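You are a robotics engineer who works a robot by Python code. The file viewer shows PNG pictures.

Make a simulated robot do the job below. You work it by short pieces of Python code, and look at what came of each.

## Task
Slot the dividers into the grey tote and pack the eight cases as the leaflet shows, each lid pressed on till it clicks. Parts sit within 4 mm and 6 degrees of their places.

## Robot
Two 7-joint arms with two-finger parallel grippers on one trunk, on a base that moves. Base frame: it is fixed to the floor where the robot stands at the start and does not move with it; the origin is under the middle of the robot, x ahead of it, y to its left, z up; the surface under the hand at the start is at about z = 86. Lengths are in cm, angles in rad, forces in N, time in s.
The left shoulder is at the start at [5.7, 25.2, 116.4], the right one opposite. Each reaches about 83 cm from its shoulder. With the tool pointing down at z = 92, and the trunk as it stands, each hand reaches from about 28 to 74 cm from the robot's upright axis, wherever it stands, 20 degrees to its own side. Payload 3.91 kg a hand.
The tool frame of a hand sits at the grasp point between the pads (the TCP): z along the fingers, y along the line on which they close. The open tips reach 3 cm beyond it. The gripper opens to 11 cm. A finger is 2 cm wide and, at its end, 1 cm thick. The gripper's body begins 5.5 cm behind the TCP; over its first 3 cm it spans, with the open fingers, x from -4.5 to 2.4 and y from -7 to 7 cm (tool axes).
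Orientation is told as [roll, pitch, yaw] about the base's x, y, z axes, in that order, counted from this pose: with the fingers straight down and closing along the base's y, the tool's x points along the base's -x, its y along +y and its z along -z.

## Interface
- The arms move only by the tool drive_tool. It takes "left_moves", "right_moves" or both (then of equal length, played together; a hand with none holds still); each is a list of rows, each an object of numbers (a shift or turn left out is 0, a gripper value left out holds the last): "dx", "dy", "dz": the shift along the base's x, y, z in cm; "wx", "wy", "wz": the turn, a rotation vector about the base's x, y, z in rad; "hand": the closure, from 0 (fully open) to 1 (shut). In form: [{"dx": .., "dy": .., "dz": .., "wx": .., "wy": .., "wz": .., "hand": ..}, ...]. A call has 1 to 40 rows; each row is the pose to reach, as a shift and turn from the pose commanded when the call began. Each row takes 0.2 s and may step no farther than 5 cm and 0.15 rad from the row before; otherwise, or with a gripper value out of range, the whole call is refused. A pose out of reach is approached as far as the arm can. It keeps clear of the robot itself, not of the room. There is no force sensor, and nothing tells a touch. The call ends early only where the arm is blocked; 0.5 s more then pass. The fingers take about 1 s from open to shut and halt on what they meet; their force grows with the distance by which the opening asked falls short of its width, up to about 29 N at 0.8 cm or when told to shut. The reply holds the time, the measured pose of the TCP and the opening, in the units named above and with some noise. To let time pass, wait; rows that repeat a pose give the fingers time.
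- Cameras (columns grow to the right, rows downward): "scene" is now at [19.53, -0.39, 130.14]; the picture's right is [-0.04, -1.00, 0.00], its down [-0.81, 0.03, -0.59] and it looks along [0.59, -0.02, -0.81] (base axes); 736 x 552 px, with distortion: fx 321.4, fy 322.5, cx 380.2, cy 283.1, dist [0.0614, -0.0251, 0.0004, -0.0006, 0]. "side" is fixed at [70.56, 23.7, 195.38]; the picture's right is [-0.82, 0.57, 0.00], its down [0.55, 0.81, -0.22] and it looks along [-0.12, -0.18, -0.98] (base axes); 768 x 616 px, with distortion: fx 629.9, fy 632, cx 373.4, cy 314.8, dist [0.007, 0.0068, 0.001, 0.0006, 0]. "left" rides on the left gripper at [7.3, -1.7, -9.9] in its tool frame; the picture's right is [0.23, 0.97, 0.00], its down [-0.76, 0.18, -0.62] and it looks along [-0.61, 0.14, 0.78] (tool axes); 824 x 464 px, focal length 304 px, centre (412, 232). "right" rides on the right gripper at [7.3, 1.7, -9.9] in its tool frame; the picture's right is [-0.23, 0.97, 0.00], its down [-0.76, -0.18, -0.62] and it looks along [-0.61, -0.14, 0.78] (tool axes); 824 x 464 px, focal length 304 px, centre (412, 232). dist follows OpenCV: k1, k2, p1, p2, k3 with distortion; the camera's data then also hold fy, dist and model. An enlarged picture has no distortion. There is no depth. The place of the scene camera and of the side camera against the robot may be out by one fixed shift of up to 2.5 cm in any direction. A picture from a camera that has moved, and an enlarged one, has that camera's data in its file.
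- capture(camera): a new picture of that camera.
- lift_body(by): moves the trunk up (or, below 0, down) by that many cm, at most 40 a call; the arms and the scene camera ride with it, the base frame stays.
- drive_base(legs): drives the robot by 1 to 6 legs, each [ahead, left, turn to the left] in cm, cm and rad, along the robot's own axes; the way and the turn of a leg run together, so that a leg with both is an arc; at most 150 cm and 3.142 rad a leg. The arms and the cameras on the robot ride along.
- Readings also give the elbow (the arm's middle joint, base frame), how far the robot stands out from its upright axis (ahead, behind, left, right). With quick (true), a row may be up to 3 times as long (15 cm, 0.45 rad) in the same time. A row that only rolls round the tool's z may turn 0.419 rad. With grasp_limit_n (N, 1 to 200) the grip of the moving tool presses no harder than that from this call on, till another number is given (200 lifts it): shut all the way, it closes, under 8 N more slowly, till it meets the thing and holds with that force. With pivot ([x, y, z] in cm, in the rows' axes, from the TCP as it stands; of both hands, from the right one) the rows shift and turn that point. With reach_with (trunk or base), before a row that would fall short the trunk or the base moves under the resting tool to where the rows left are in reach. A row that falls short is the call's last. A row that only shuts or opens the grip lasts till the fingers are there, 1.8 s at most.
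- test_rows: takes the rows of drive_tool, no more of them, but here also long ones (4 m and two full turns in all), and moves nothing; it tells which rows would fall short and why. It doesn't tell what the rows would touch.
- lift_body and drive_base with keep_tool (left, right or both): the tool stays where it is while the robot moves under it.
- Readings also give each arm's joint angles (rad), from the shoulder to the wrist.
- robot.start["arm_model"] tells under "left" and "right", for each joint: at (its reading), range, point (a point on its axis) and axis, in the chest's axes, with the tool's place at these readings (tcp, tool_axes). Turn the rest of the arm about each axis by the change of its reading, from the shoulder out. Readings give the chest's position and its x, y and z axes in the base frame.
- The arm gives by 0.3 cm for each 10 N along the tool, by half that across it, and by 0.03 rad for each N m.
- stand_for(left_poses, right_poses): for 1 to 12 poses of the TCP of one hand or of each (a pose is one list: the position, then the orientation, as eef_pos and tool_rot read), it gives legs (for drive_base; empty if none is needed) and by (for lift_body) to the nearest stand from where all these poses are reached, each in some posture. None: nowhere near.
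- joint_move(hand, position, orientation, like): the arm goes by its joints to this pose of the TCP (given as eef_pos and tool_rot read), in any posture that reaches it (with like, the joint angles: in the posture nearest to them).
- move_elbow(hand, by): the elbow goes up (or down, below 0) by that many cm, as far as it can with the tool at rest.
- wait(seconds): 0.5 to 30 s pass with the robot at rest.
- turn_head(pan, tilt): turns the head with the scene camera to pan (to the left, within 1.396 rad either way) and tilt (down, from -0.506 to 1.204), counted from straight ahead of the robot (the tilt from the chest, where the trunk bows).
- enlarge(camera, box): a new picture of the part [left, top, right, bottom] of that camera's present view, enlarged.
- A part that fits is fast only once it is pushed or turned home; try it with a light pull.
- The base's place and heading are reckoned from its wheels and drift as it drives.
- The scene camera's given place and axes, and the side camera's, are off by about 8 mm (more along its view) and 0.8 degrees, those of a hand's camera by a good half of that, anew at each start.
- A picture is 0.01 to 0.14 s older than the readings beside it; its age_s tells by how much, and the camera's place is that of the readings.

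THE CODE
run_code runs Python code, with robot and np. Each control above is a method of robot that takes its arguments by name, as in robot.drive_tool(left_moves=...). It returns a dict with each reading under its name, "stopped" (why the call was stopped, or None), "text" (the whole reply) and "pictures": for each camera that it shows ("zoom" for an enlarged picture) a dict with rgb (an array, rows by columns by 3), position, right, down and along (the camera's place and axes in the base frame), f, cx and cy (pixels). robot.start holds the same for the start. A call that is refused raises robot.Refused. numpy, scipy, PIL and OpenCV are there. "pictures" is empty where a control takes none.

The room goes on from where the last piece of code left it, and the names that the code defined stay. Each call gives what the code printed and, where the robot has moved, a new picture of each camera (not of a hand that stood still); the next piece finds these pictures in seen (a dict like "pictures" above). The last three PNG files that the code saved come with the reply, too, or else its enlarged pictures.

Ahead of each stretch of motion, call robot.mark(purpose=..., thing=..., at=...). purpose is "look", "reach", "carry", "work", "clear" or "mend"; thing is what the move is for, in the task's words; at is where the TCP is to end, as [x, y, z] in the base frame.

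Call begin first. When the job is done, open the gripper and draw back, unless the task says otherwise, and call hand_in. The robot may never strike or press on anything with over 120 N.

Request:
begin()

```text
The code runs in /workdir/runs/start0.
time_s: 0.0
left_eef_pos: [54.8, 19.68, 117.02]
left_tool_rot: [0.0, 0.0, 0.0]
left_finger_gap: 10.99
left_joint angles: [2.339, 0.557, -1.515, 1.382, 1.824, -1.857, 0.869]
left_elbow: [33.73, 40.08, 126.77]
right_eef_pos: [48.04, -26.54, 116.2]
right_tool_rot: [0.001, 0.0, 0.0]
right_finger_gap: 11.0
right_joint angles: [-0.204, 2.45, 0.812, 1.716, 2.238, -1.452, 0.709]
right_elbow: [23.2, -44.61, 137.31]
trunk travel left (down, up): [-42.5, 8.9]
robot x, y, heading: [0.3, 0.12, -0.0]
stands out: [60.0, 28.0, 47.2, 52.9]
chest position: [3.91, -0.07, 117.2]
chest axes: [[0.913, 0.0, -0.4079], [0.0, 1.0, 0.0], [0.4079, 0.0, 0.913]]
head pan, tilt: [-0.042, 0.941]
at 0 s; pictures: scene, right, left, side
```

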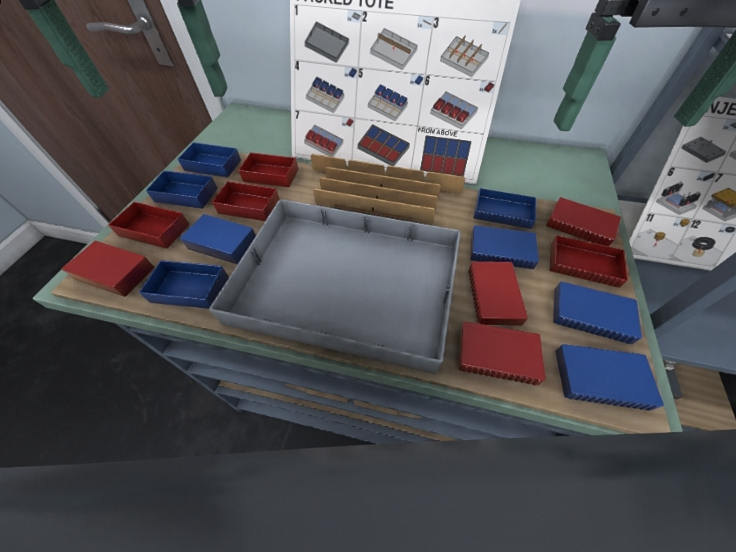

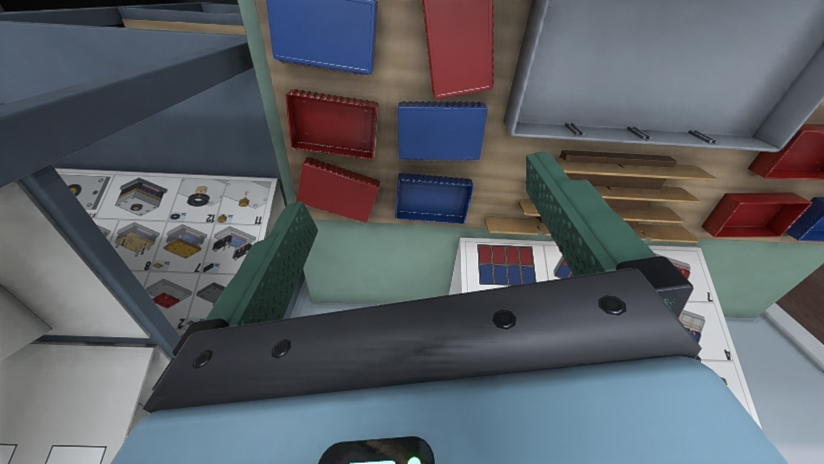

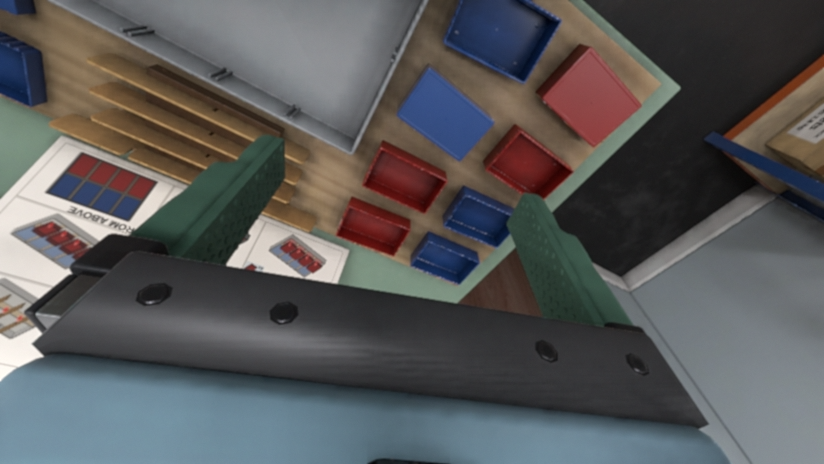

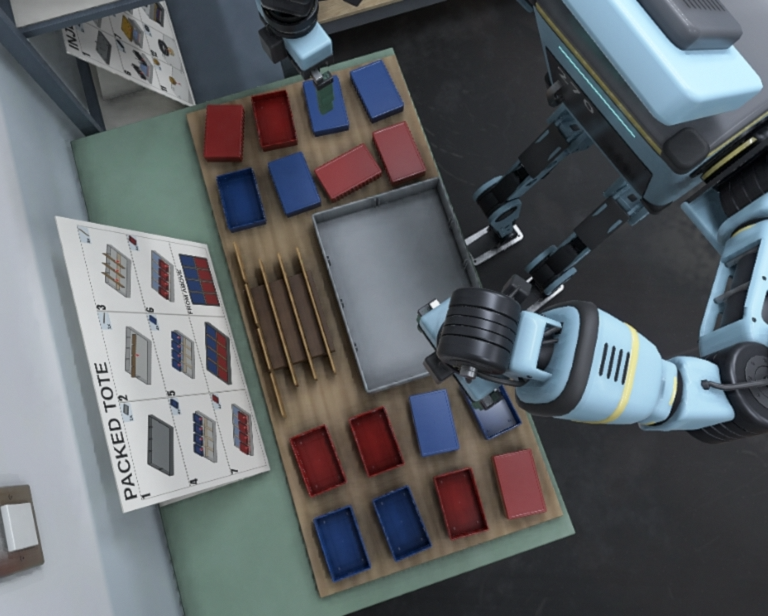

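```python
from PIL import Image
import cv2
def sv(p,name):
    Image.fromarray(np.asarray(p['rgb']).astype(np.uint8)).save(name)
print(robot.start.keys())
print({k:(v if k!='rgb' else v.shape) for k,v in robot.start['pictures']['scene'].items()})
print(robot.start['arm_model'])
r=robot.enlarge(camera='scene',box=[280,0,520,180]); sv(r['pictures']['zoom'],'a.png')
print(r['text'])
r=robot.enlarge(camera='side',box=[40,200,290,520]); sv(r['pictures']['zoom'],'b.png')
r=robot.enlarge(camera='scene',box=[290,130,490,250]); sv(r['pictures']['zoom'],'c.png')
```

```text
dict_keys(['stopped', 'text', 'time_s', 'left_eef_pos', 'left_tool_rot', 'left_finger_gap', 'left_joint angles', 'left_elbow', 'right_eef_pos', 'right_tool_rot', 'right_finger_gap', 'right_joint angles', 'right_elbow', 'trunk travel left (down, up)', 'robot x, y, heading', 'stands out', 'chest position', 'chest axes', 'head pan, tilt', 'pictures', 'arm_model'])
{'position': array([ 19.53,  -0.39, 130.14]), 'right': array([-0.042 , -0.9991,  0.    ]), 'down': array([-0.8075,  0.034 , -0.5889]), 'along': array([ 0.5884, -0.0247, -0.8082]), 'f': 321.4, 'cx': 380.2, 'cy': 283.1, 'fy': 322.5, 'dist': array([ 0.0614, -0.0251,  0.0004, -0.0006,  0.    ]), 'model': 'radial', 'age_s': 0.049, 'rgb': (552, 736, 3)}
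{'left': {'at': [2.33822, 0.55728, -1.51512, 1.38178, 1.82387, -1.85686, 0.8697], 'range': [[-1.15192, 2.96706], [-0.40143, 2.56563], [-2.56563, 2.56563], [0.03491, 2.51327], [-2.86234, 2.86234], [-2.00713, 2.00713], [-3.00197, 3.00197]], 'point': [[2.0, 18.2, 0.0], [2.0, 25.2, 0.0], [8.1, 30.48, 5.88], [23.35, 40.26, 20.83], [29.39, 35.09, 27.35], [38.79, 19.78, 38.0], [41.03, 19.78, 32.98]], 'axis': [[0.0, -1.0, 0.0], [-0.6942, 0.0, 0.7198], [-0.6109, -0.5289, -0.5892], [0.7143, -0.0472, -0.6982], [-0.4501, 0.733, -0.51], [-0.6976, -0.6452, -0.3116], [-0.4078, 0.0, 0.9131]], 'slides': [False, False, False, False, False, False, False], 'tcp': [46.54, 19.78, 20.65], 'tool_axes': [[-0.9131, -0.0001, -0.4078], [-0.0001, 1.0, -0.0001], [0.4078, 0.0, -0.9131]]}, 'right': {'at': [-0.20438, 2.45027, 0.81228, 1.71618, 2.23699, -1.45299, 0.70773], 'range': [[-1.15192, 2.96706], [-0.40143, 2.56563], [-2.56563, 2.56563], [0.03491, 2.51327], [-2.86234, 2.86234], [-2.00713, 2.00713], [-3.00197, 3.00197]], 'point': [[2.0, -18.2, 0.0], [2.0, -25.2, 0.0], [3.56, -31.57, 7.53], [9.51, -44.74, 26.04], [17.55, -40.05, 30.4], [32.94, -26.56, 34.59], [35.19, -26.56, 29.57]], 'axis': [[0.0, -1.0, 0.0], [-0.9792, 0.0, 0.203], [0.1564, -0.6376, 0.7543], [-0.6217, 0.5299, 0.5768], [0.7368, 0.6456, 0.201], [0.5932, -0.7598, 0.266], [0.4088, -0.0003, -0.9126]], 'slides': [False, False, False, False, False, False, False], 'tcp': [40.71, -26.56, 17.25], 'tool_axes': [[-0.9126, 0.0, -0.4088], [0.0001, 1.0, -0.0002], [0.4088, -0.0003, -0.9126]]}}
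3.11 times; it has an f, cx and cy of its own
at 0 s; pictures: a.png, b.png, c.png
```

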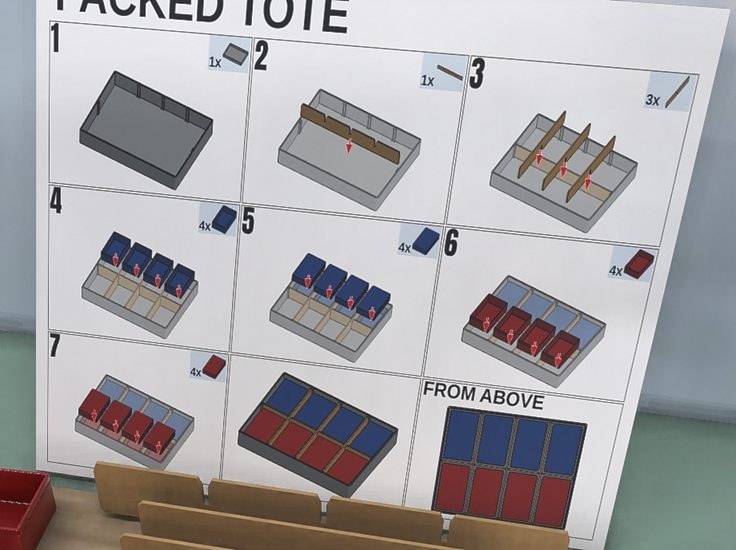

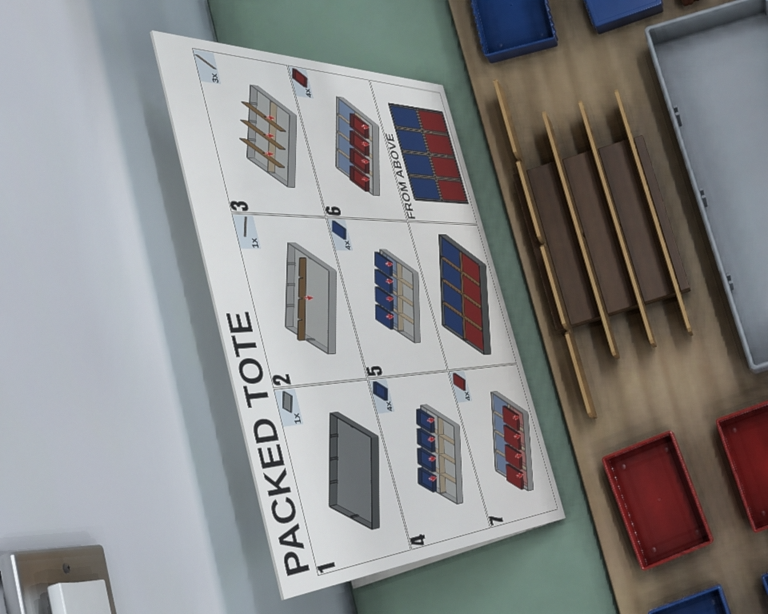

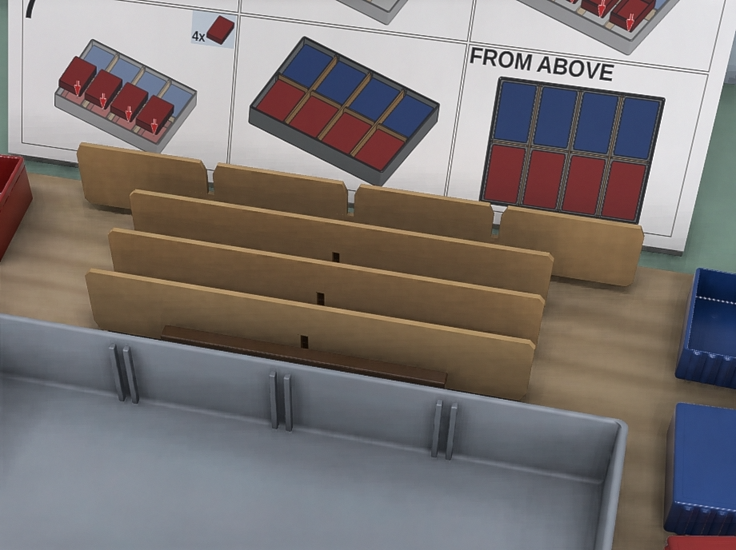

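```python
r=robot.enlarge(camera='scene',box=[290,0,410,90]); sv(r['pictures']['zoom'],'a.png')
r=robot.enlarge(camera='scene',box=[390,10,510,100]); sv(r['pictures']['zoom'],'b.png')
r=robot.enlarge(camera='scene',box=[290,60,420,170]); sv(r['pictures']['zoom'],'c.png')
```

```text
at 0 s; pictures: a.png, b.png, c.png
```

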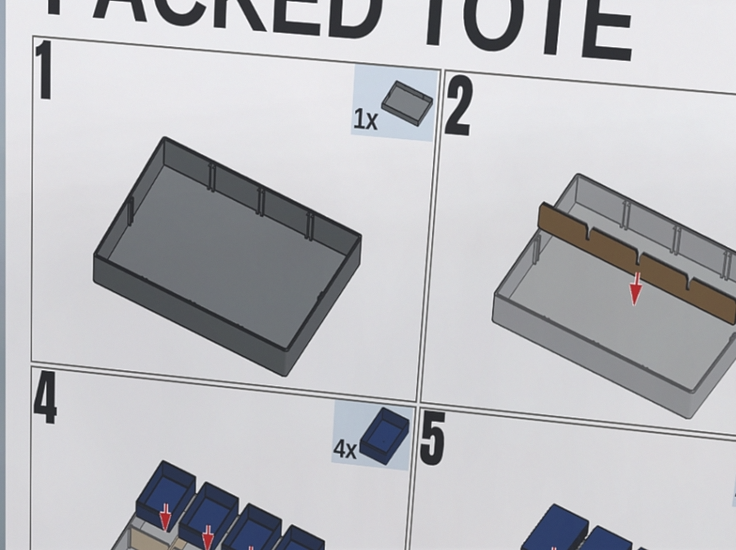

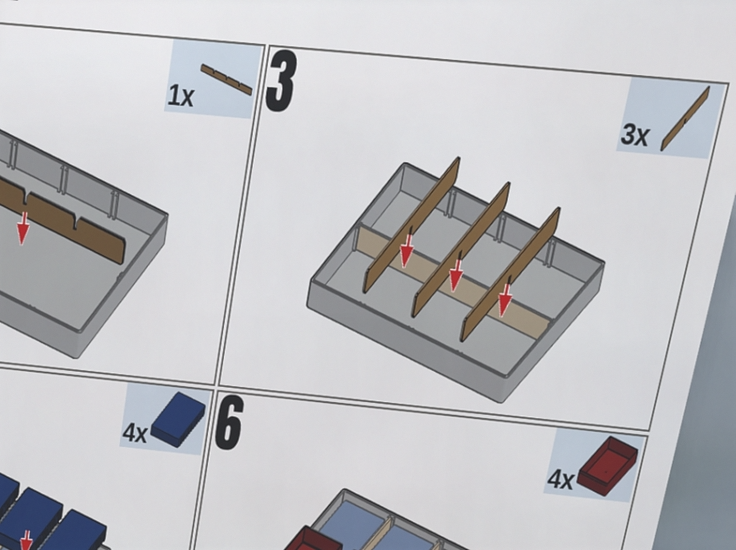

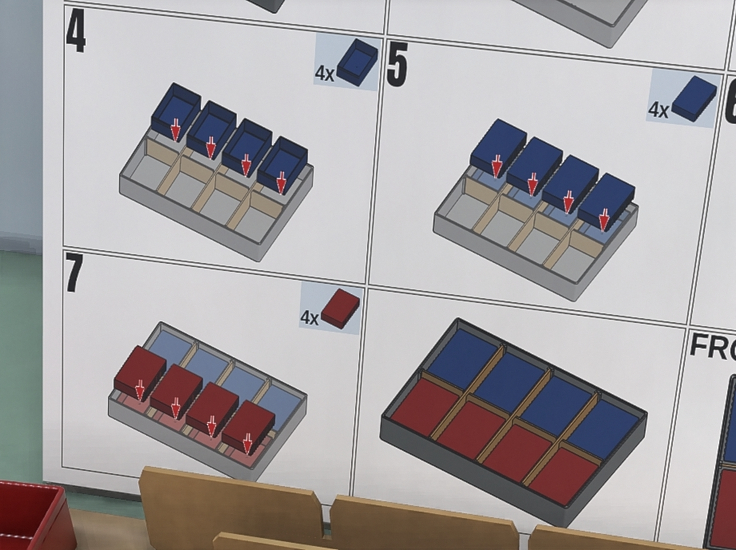

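```python
r=robot.enlarge(camera='scene',box=[50,130,310,325]); sv(r['pictures']['zoom'],'a.png')
r=robot.enlarge(camera='scene',box=[440,170,700,420]); sv(r['pictures']['zoom'],'b.png')
r=robot.enlarge(camera='scene',box=[200,185,480,395]); sv(r['pictures']['zoom'],'c.png')
```

```text
at 0 s; pictures: a.png, b.png, c.png
```

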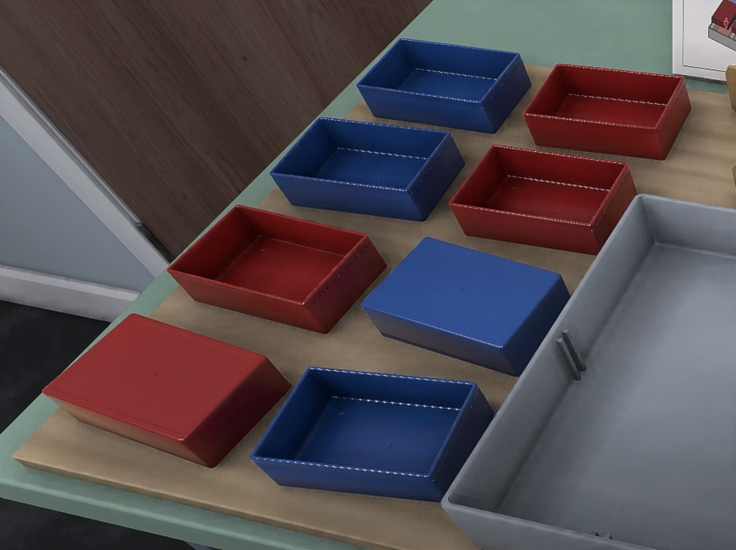

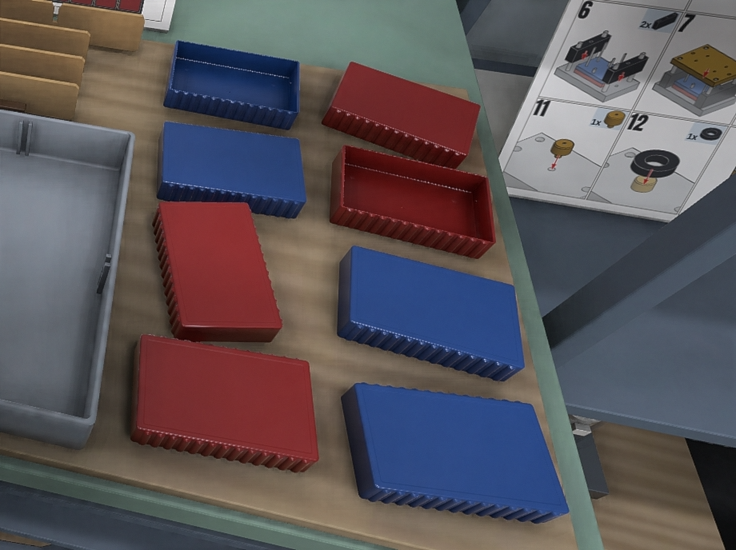

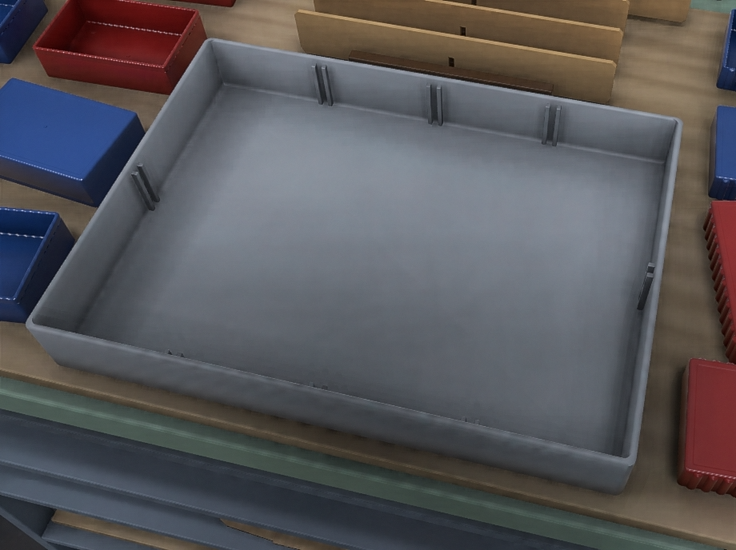

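```python
r=robot.enlarge(camera='side',box=[180,40,450,256]); sv(r['pictures']['zoom'],'a.png')
r=robot.enlarge(camera='side',box=[280,370,570,603]); sv(r['pictures']['zoom'],'b.png')
r=robot.enlarge(camera='side',box=[210,170,510,430]); sv(r['pictures']['zoom'],'c.png')
```

```text
at 0 s; pictures: a.png, b.png, c.png
```

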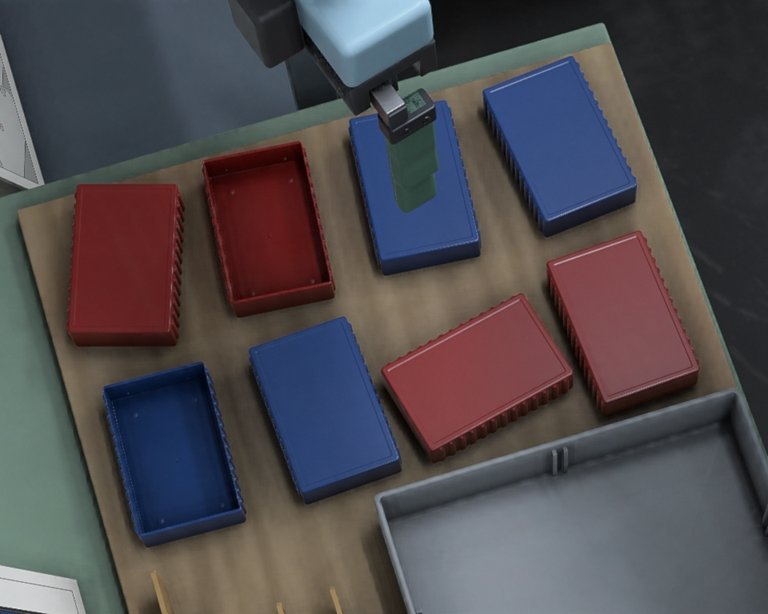

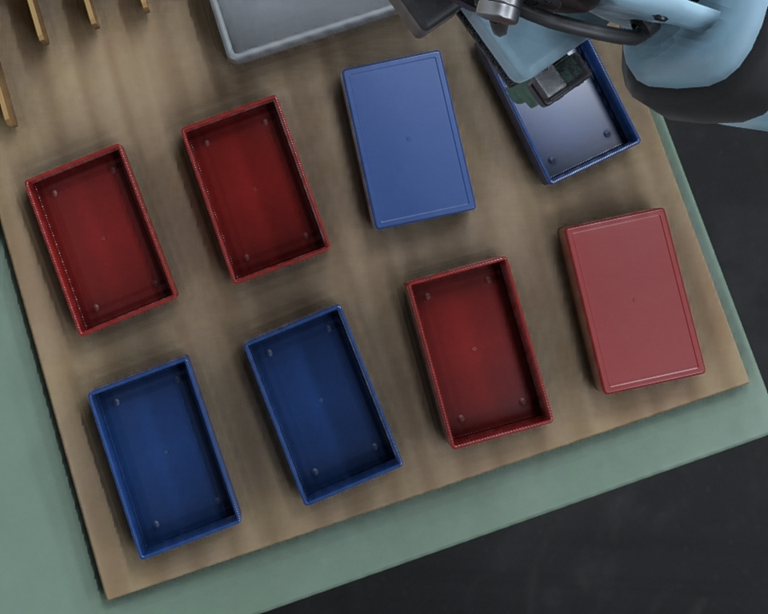

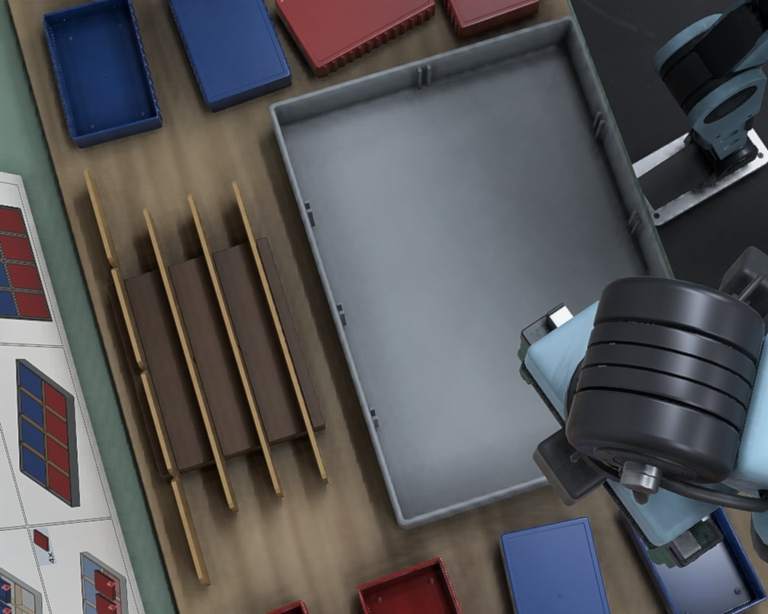

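```python
r=robot.enlarge(camera='scene',box=[450,300,570,390]); sv(r['pictures']['zoom'],'a.png')
r=robot.enlarge(camera='scene',box=[120,215,250,312]); sv(r['pictures']['zoom'],'b.png')
r=robot.enlarge(camera='scene',box=[530,200,650,290]); sv(r['pictures']['zoom'],'c.png')
```

```text
at 0 s; pictures: a.png, b.png, c.png
```

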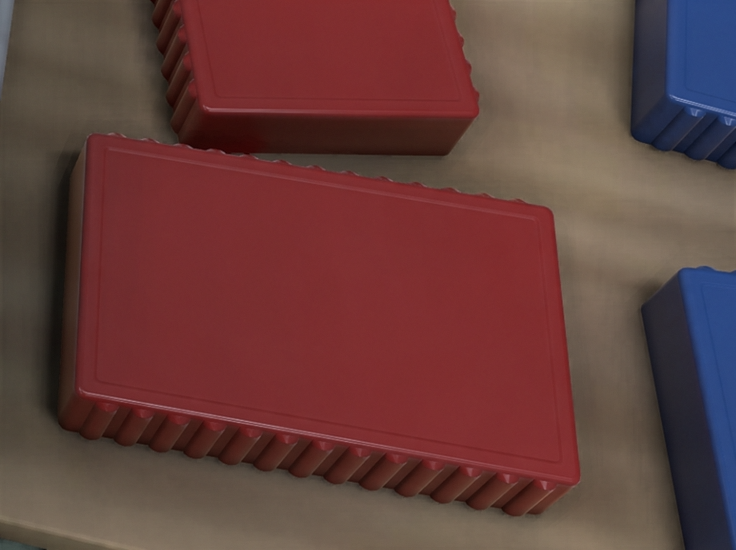

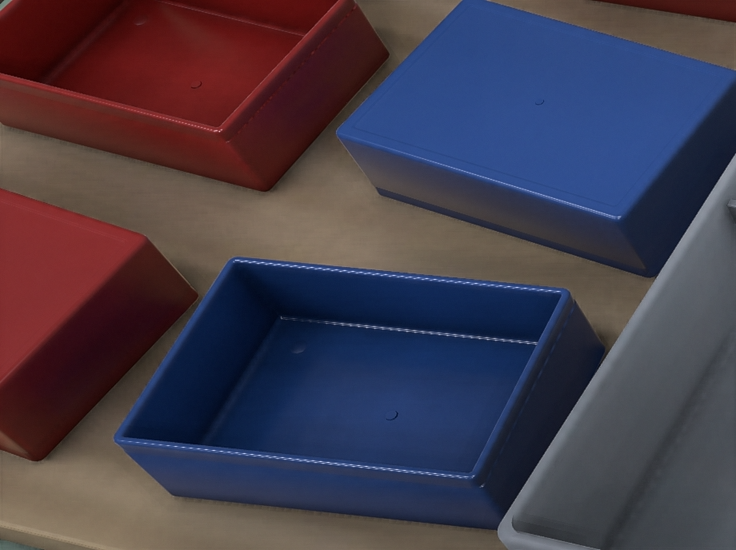

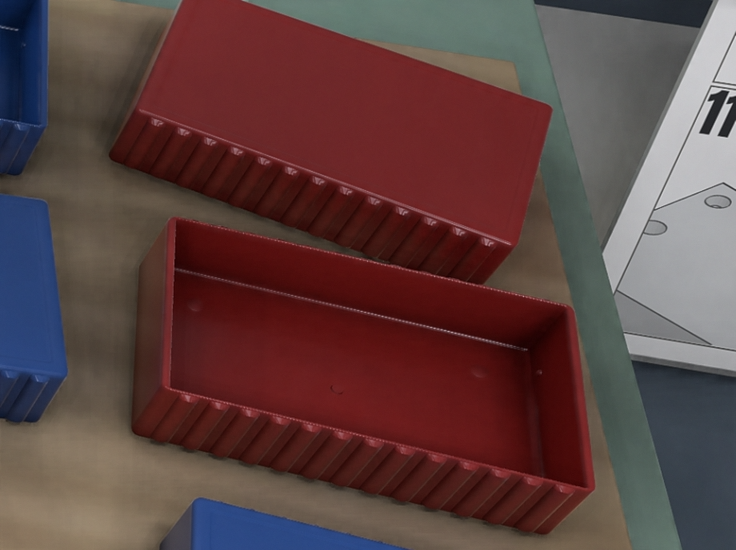

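```python
r=robot.enlarge(camera='right',box=[260,60,520,230]); sv(r['pictures']['zoom'],'a.png')
r=robot.enlarge(camera='left',box=[330,0,660,290]); sv(r['pictures']['zoom'],'b.png')
r=robot.enlarge(camera='right',box=[480,90,760,260]); sv(r['pictures']['zoom'],'c.png')
```

```text
at 0 s; pictures: a.png, b.png, c.png
```

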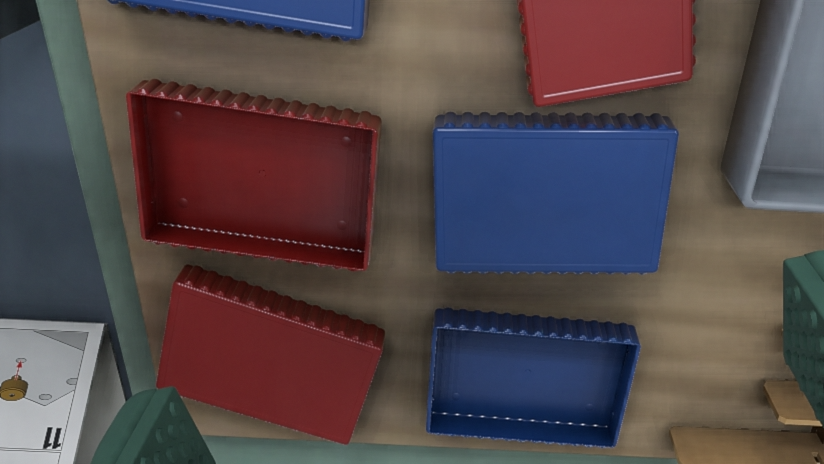

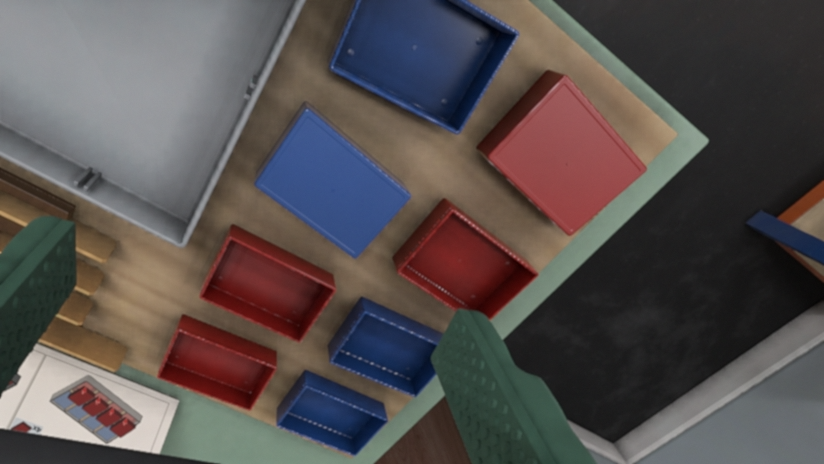

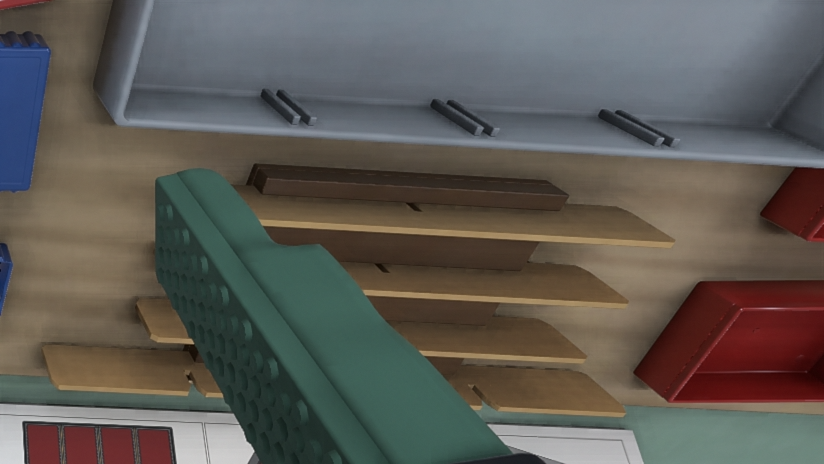

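```python
import pickle, time
from scipy.spatial.transform import Rotation as Rot
from scipy.optimize import least_squares
from scipy import ndimage as ndi
np.set_printoptions(precision=3,suppress=True,linewidth=160)
t=time.time()
r=robot.enlarge(camera='scene',box=[200,185,323,277]); z=r['pictures']['zoom']
print({k:(v if k!='rgb' else v.shape) for k,v in z.items()}, time.time()-t)
print(r.keys())
for c in ['side','left','right']:
    print(c,{k:(v if k!='rgb' else v.shape) for k,v in robot.start['pictures'][c].items()})
r=robot.enlarge(camera='right',box=[100,100,240,180]); z=r['pictures']['zoom']
print({k:(v if k!='rgb' else v.shape) for k,v in z.items()}, time.time()-t)
r=robot.capture(camera='right'); print(r)
import os; print(os.getcwd(), os.cpu_count())
```

```text
{'position': array([ 19.53,  -0.39, 130.14]), 'right': array([-0.042, -0.999,  0.   ]), 'down': array([-0.807,  0.034, -0.589]), 'along': array([ 0.588, -0.025, -0.808]), 'f': 1941.5, 'cx': 1074.5, 'cy': 586.5, 'age_s': 0.049, 'rgb': (550, 736, 3)} 1.5077767372131348
dict_keys(['stopped', 'text', '6.04 times; it has an f, cx and cy of its own', 'pictures'])
side {'position': array([ 70.56,  23.7 , 195.38]), 'right': array([-0.825,  0.565,  0.   ]), 'down': array([ 0.552,  0.806, -0.215]), 'along': array([-0.122, -0.178, -0.977]), 'f': 629.9, 'cx': 373.4, 'cy': 314.8, 'fy': 632.0, 'dist': array([0.007, 0.007, 0.001, 0.001, 0.   ]), 'model': 'radial', 'age_s': 0.05, 'rgb': (616, 768, 3)}
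left {'position': array([ 47.54,  18.  , 126.87]), 'right': array([-0.226,  0.974,  0.   ]), 'down': array([0.761, 0.177, 0.624]), 'along': array([ 0.608,  0.141, -0.781]), 'f': 304.3, 'cx': 412.0, 'cy': 232.0, 'age_s': 0.023, 'rgb': (464, 824, 3)}
right {'position': array([ 40.62, -24.75, 126.18]), 'right': array([ 0.226,  0.974, -0.   ]), 'down': array([ 0.761, -0.176,  0.624]), 'along': array([ 0.608, -0.141, -0.781]), 'f': 304.3, 'cx': 412.0, 'cy': 232.0, 'age_s': 0.041, 'rgb': (464, 824, 3)}
{'position': array([ 40.62, -24.75, 126.18]), 'right': array([ 0.226,  0.974, -0.   ]), 'down': array([ 0.761, -0.176,  0.624]), 'along': array([ 0.608, -0.141, -0.781]), 'f': 1764.7, 'cx': 1815.6, 'cy': 765.6, 'age_s': 0.041, 'rgb': (464, 824, 3)} 2.3764541149139404
{'stopped': None, 'text': 'taken', 'taken': '', 'pictures': {'right': {'position': array([ 40.62, -24.75, 126.18]), 'right': array([ 0.226,  0.974, -0.   ]), 'down': array([ 0.761, -0.176,  0.624]), 'along': array([ 0.608, -0.141, -0.781]), 'f': 304.3, 'cx': 412.0, 'cy': 232.0, 'age_s': 0.041, 'rgb': array([[[  7,   6,   7],
        [  6,   6,   6],
        [  5,   6,   6],
        ...,
        [108, 115, 124],
        [106, 112, 121],
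        [104, 108, 119]],

       [[  6,   6,   6],
        [  5,   5,   4],
        [  4,   5,   5],
        ...,
        [106, 112, 122],
        [106, 112, 122],
        [103, 109, 119]],

       [[  4,   5,   4],
        [  5,   5,   5],
        [  6,   7,   7],
        ...,
        [107, 114, 124],
        [106, 112, 122],
        [104, 111, 120]],

       ...,

       [[145, 149, 150],
        [142, 146, 147],
        [141, 145, 146],
        ...,
        [180, 188, 198],
        [180, 187, 197],
        [179, 186, 196]],

       [[147, 151, 151],
        [143, 147, 148],
        [141, 145, 145],
        ...,
        [180, 187, 198],
        [179, 187, 197],
        [180, 187, 197]],

       [[147, 150, 151],
        [143, 146, 148],
        [142, 146, 147],
        ...,
        [181, 187, 198],
        [179, 186, 197],
        [181, 188, 198]]], shape=(464, 824, 3), dtype=uint8)}}}
/workdir/runs/start0 2
at 0 s; pictures: 020_zoom.png, 021_zoom.png
```

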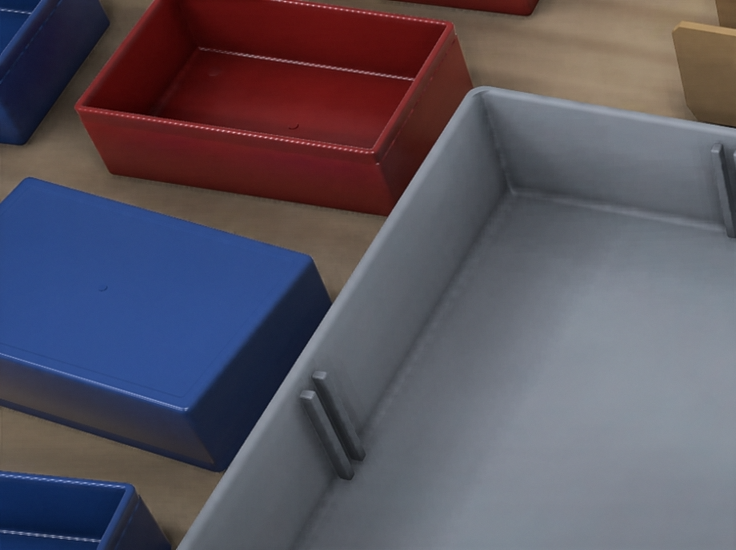

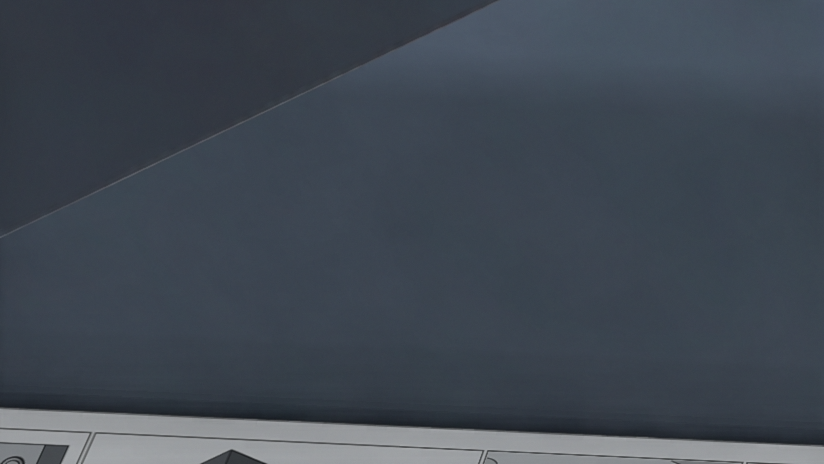

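```python
SZ={'scene':(736,552),'side':(768,616),'left':(824,464),'right':(824,464)}
def mosaic(cam,box,Z=4.0):
    W,H=SZ[cam]; tw,th=int(W/Z),int(H/Z)
    l,t,r_,b=box
    nx=max(1,int(np.ceil((r_-l-8)/(tw-8)))); ny=max(1,int(np.ceil((b-t-8)/(th-8))))
    xs=np.linspace(l,max(l,r_-tw),nx).round().astype(int); ys=np.linspace(t,max(t,b-th),ny).round().astype(int)
    tiles=[]
    for y in ys:
        for x in xs:
            x0=int(min(max(x,0),W-tw)); y0=int(min(max(y,0),H-th))
            tiles.append(robot.enlarge(camera=cam,box=[x0,y0,x0+tw,y0+th])['pictures']['zoom'])
    f=float(np.median([z['f'] for z in tiles]))
    ext=np.array([[-z['cx']/z['f'],-z['cy']/z['f'],(z['rgb'].shape[1]-z['cx'])/z['f'],(z['rgb'].shape[0]-z['cy'])/z['f']] for z in tiles])
    x0,y0=ext[:,0].min(),ext[:,1].min(); x1,y1=ext[:,2].max(),ext[:,3].max()
    cx,cy=-x0*f,-y0*f; Wm,Hm=int((x1-x0)*f),int((y1-y0)*f)
    acc=np.zeros((Hm,Wm,3),np.float32); w=np.zeros((Hm,Wm),np.float32)
    for z in tiles:
        s=f/z['f']; h_,w_=z['rgb'].shape[:2]
        M=np.array([[s,0,cx-0.5+s*(0.5-z['cx'])],[0,s,cy-0.5+s*(0.5-z['cy'])]])
        ww=np.minimum.outer(np.minimum(np.arange(h_),np.arange(h_)[::-1]),np.minimum(np.arange(w_),np.arange(w_)[::-1])).astype(np.float32)
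        ww=np.clip(ww,0.01,20)
        wi=cv2.warpAffine(ww,M,(Wm,Hm),flags=cv2.INTER_LINEAR)
        acc+=cv2.warpAffine(z['rgb'].astype(np.float32),M,(Wm,Hm),flags=cv2.INTER_CUBIC,borderMode=cv2.BORDER_REPLICATE)*wi[...,None]; w+=wi
    img=np.clip(acc/np.maximum(w,1e-6)[...,None],0,255).astype(np.uint8)
    z=tiles[0]
    return dict(cam=cam,rgb=img,f=f,cx=cx,cy=cy,position=np.mean([z['position'] for z in tiles],0),right=np.array(z['right']),down=np.array(z['down']),along=np.array(z['along']))
t=time.time()
V={}
V['scene0']=mosaic('scene',[20,0,736,440],4)
V['side0']=mosaic('side',[170,30,590,610],4)
V['left0']=mosaic('left',[0,0,700,350],3)
V['right0']=mosaic('right',[180,0,824,350],3)
print(time.time()-t,{k:v['rgb'].shape for k,v in V.items()})
pickle.dump(V,open('V0.pkl','wb'))
for k in ['scene0','side0','right0']: sv(V[k],k+'.png')
```

```text
94.38927292823792 {'scene0': (1748, 2838, 3), 'side0': (2310, 1680, 3), 'left0': (1053, 2105, 3), 'right0': (1053, 1936, 3)}
at 0 s; pictures: right0.png
```

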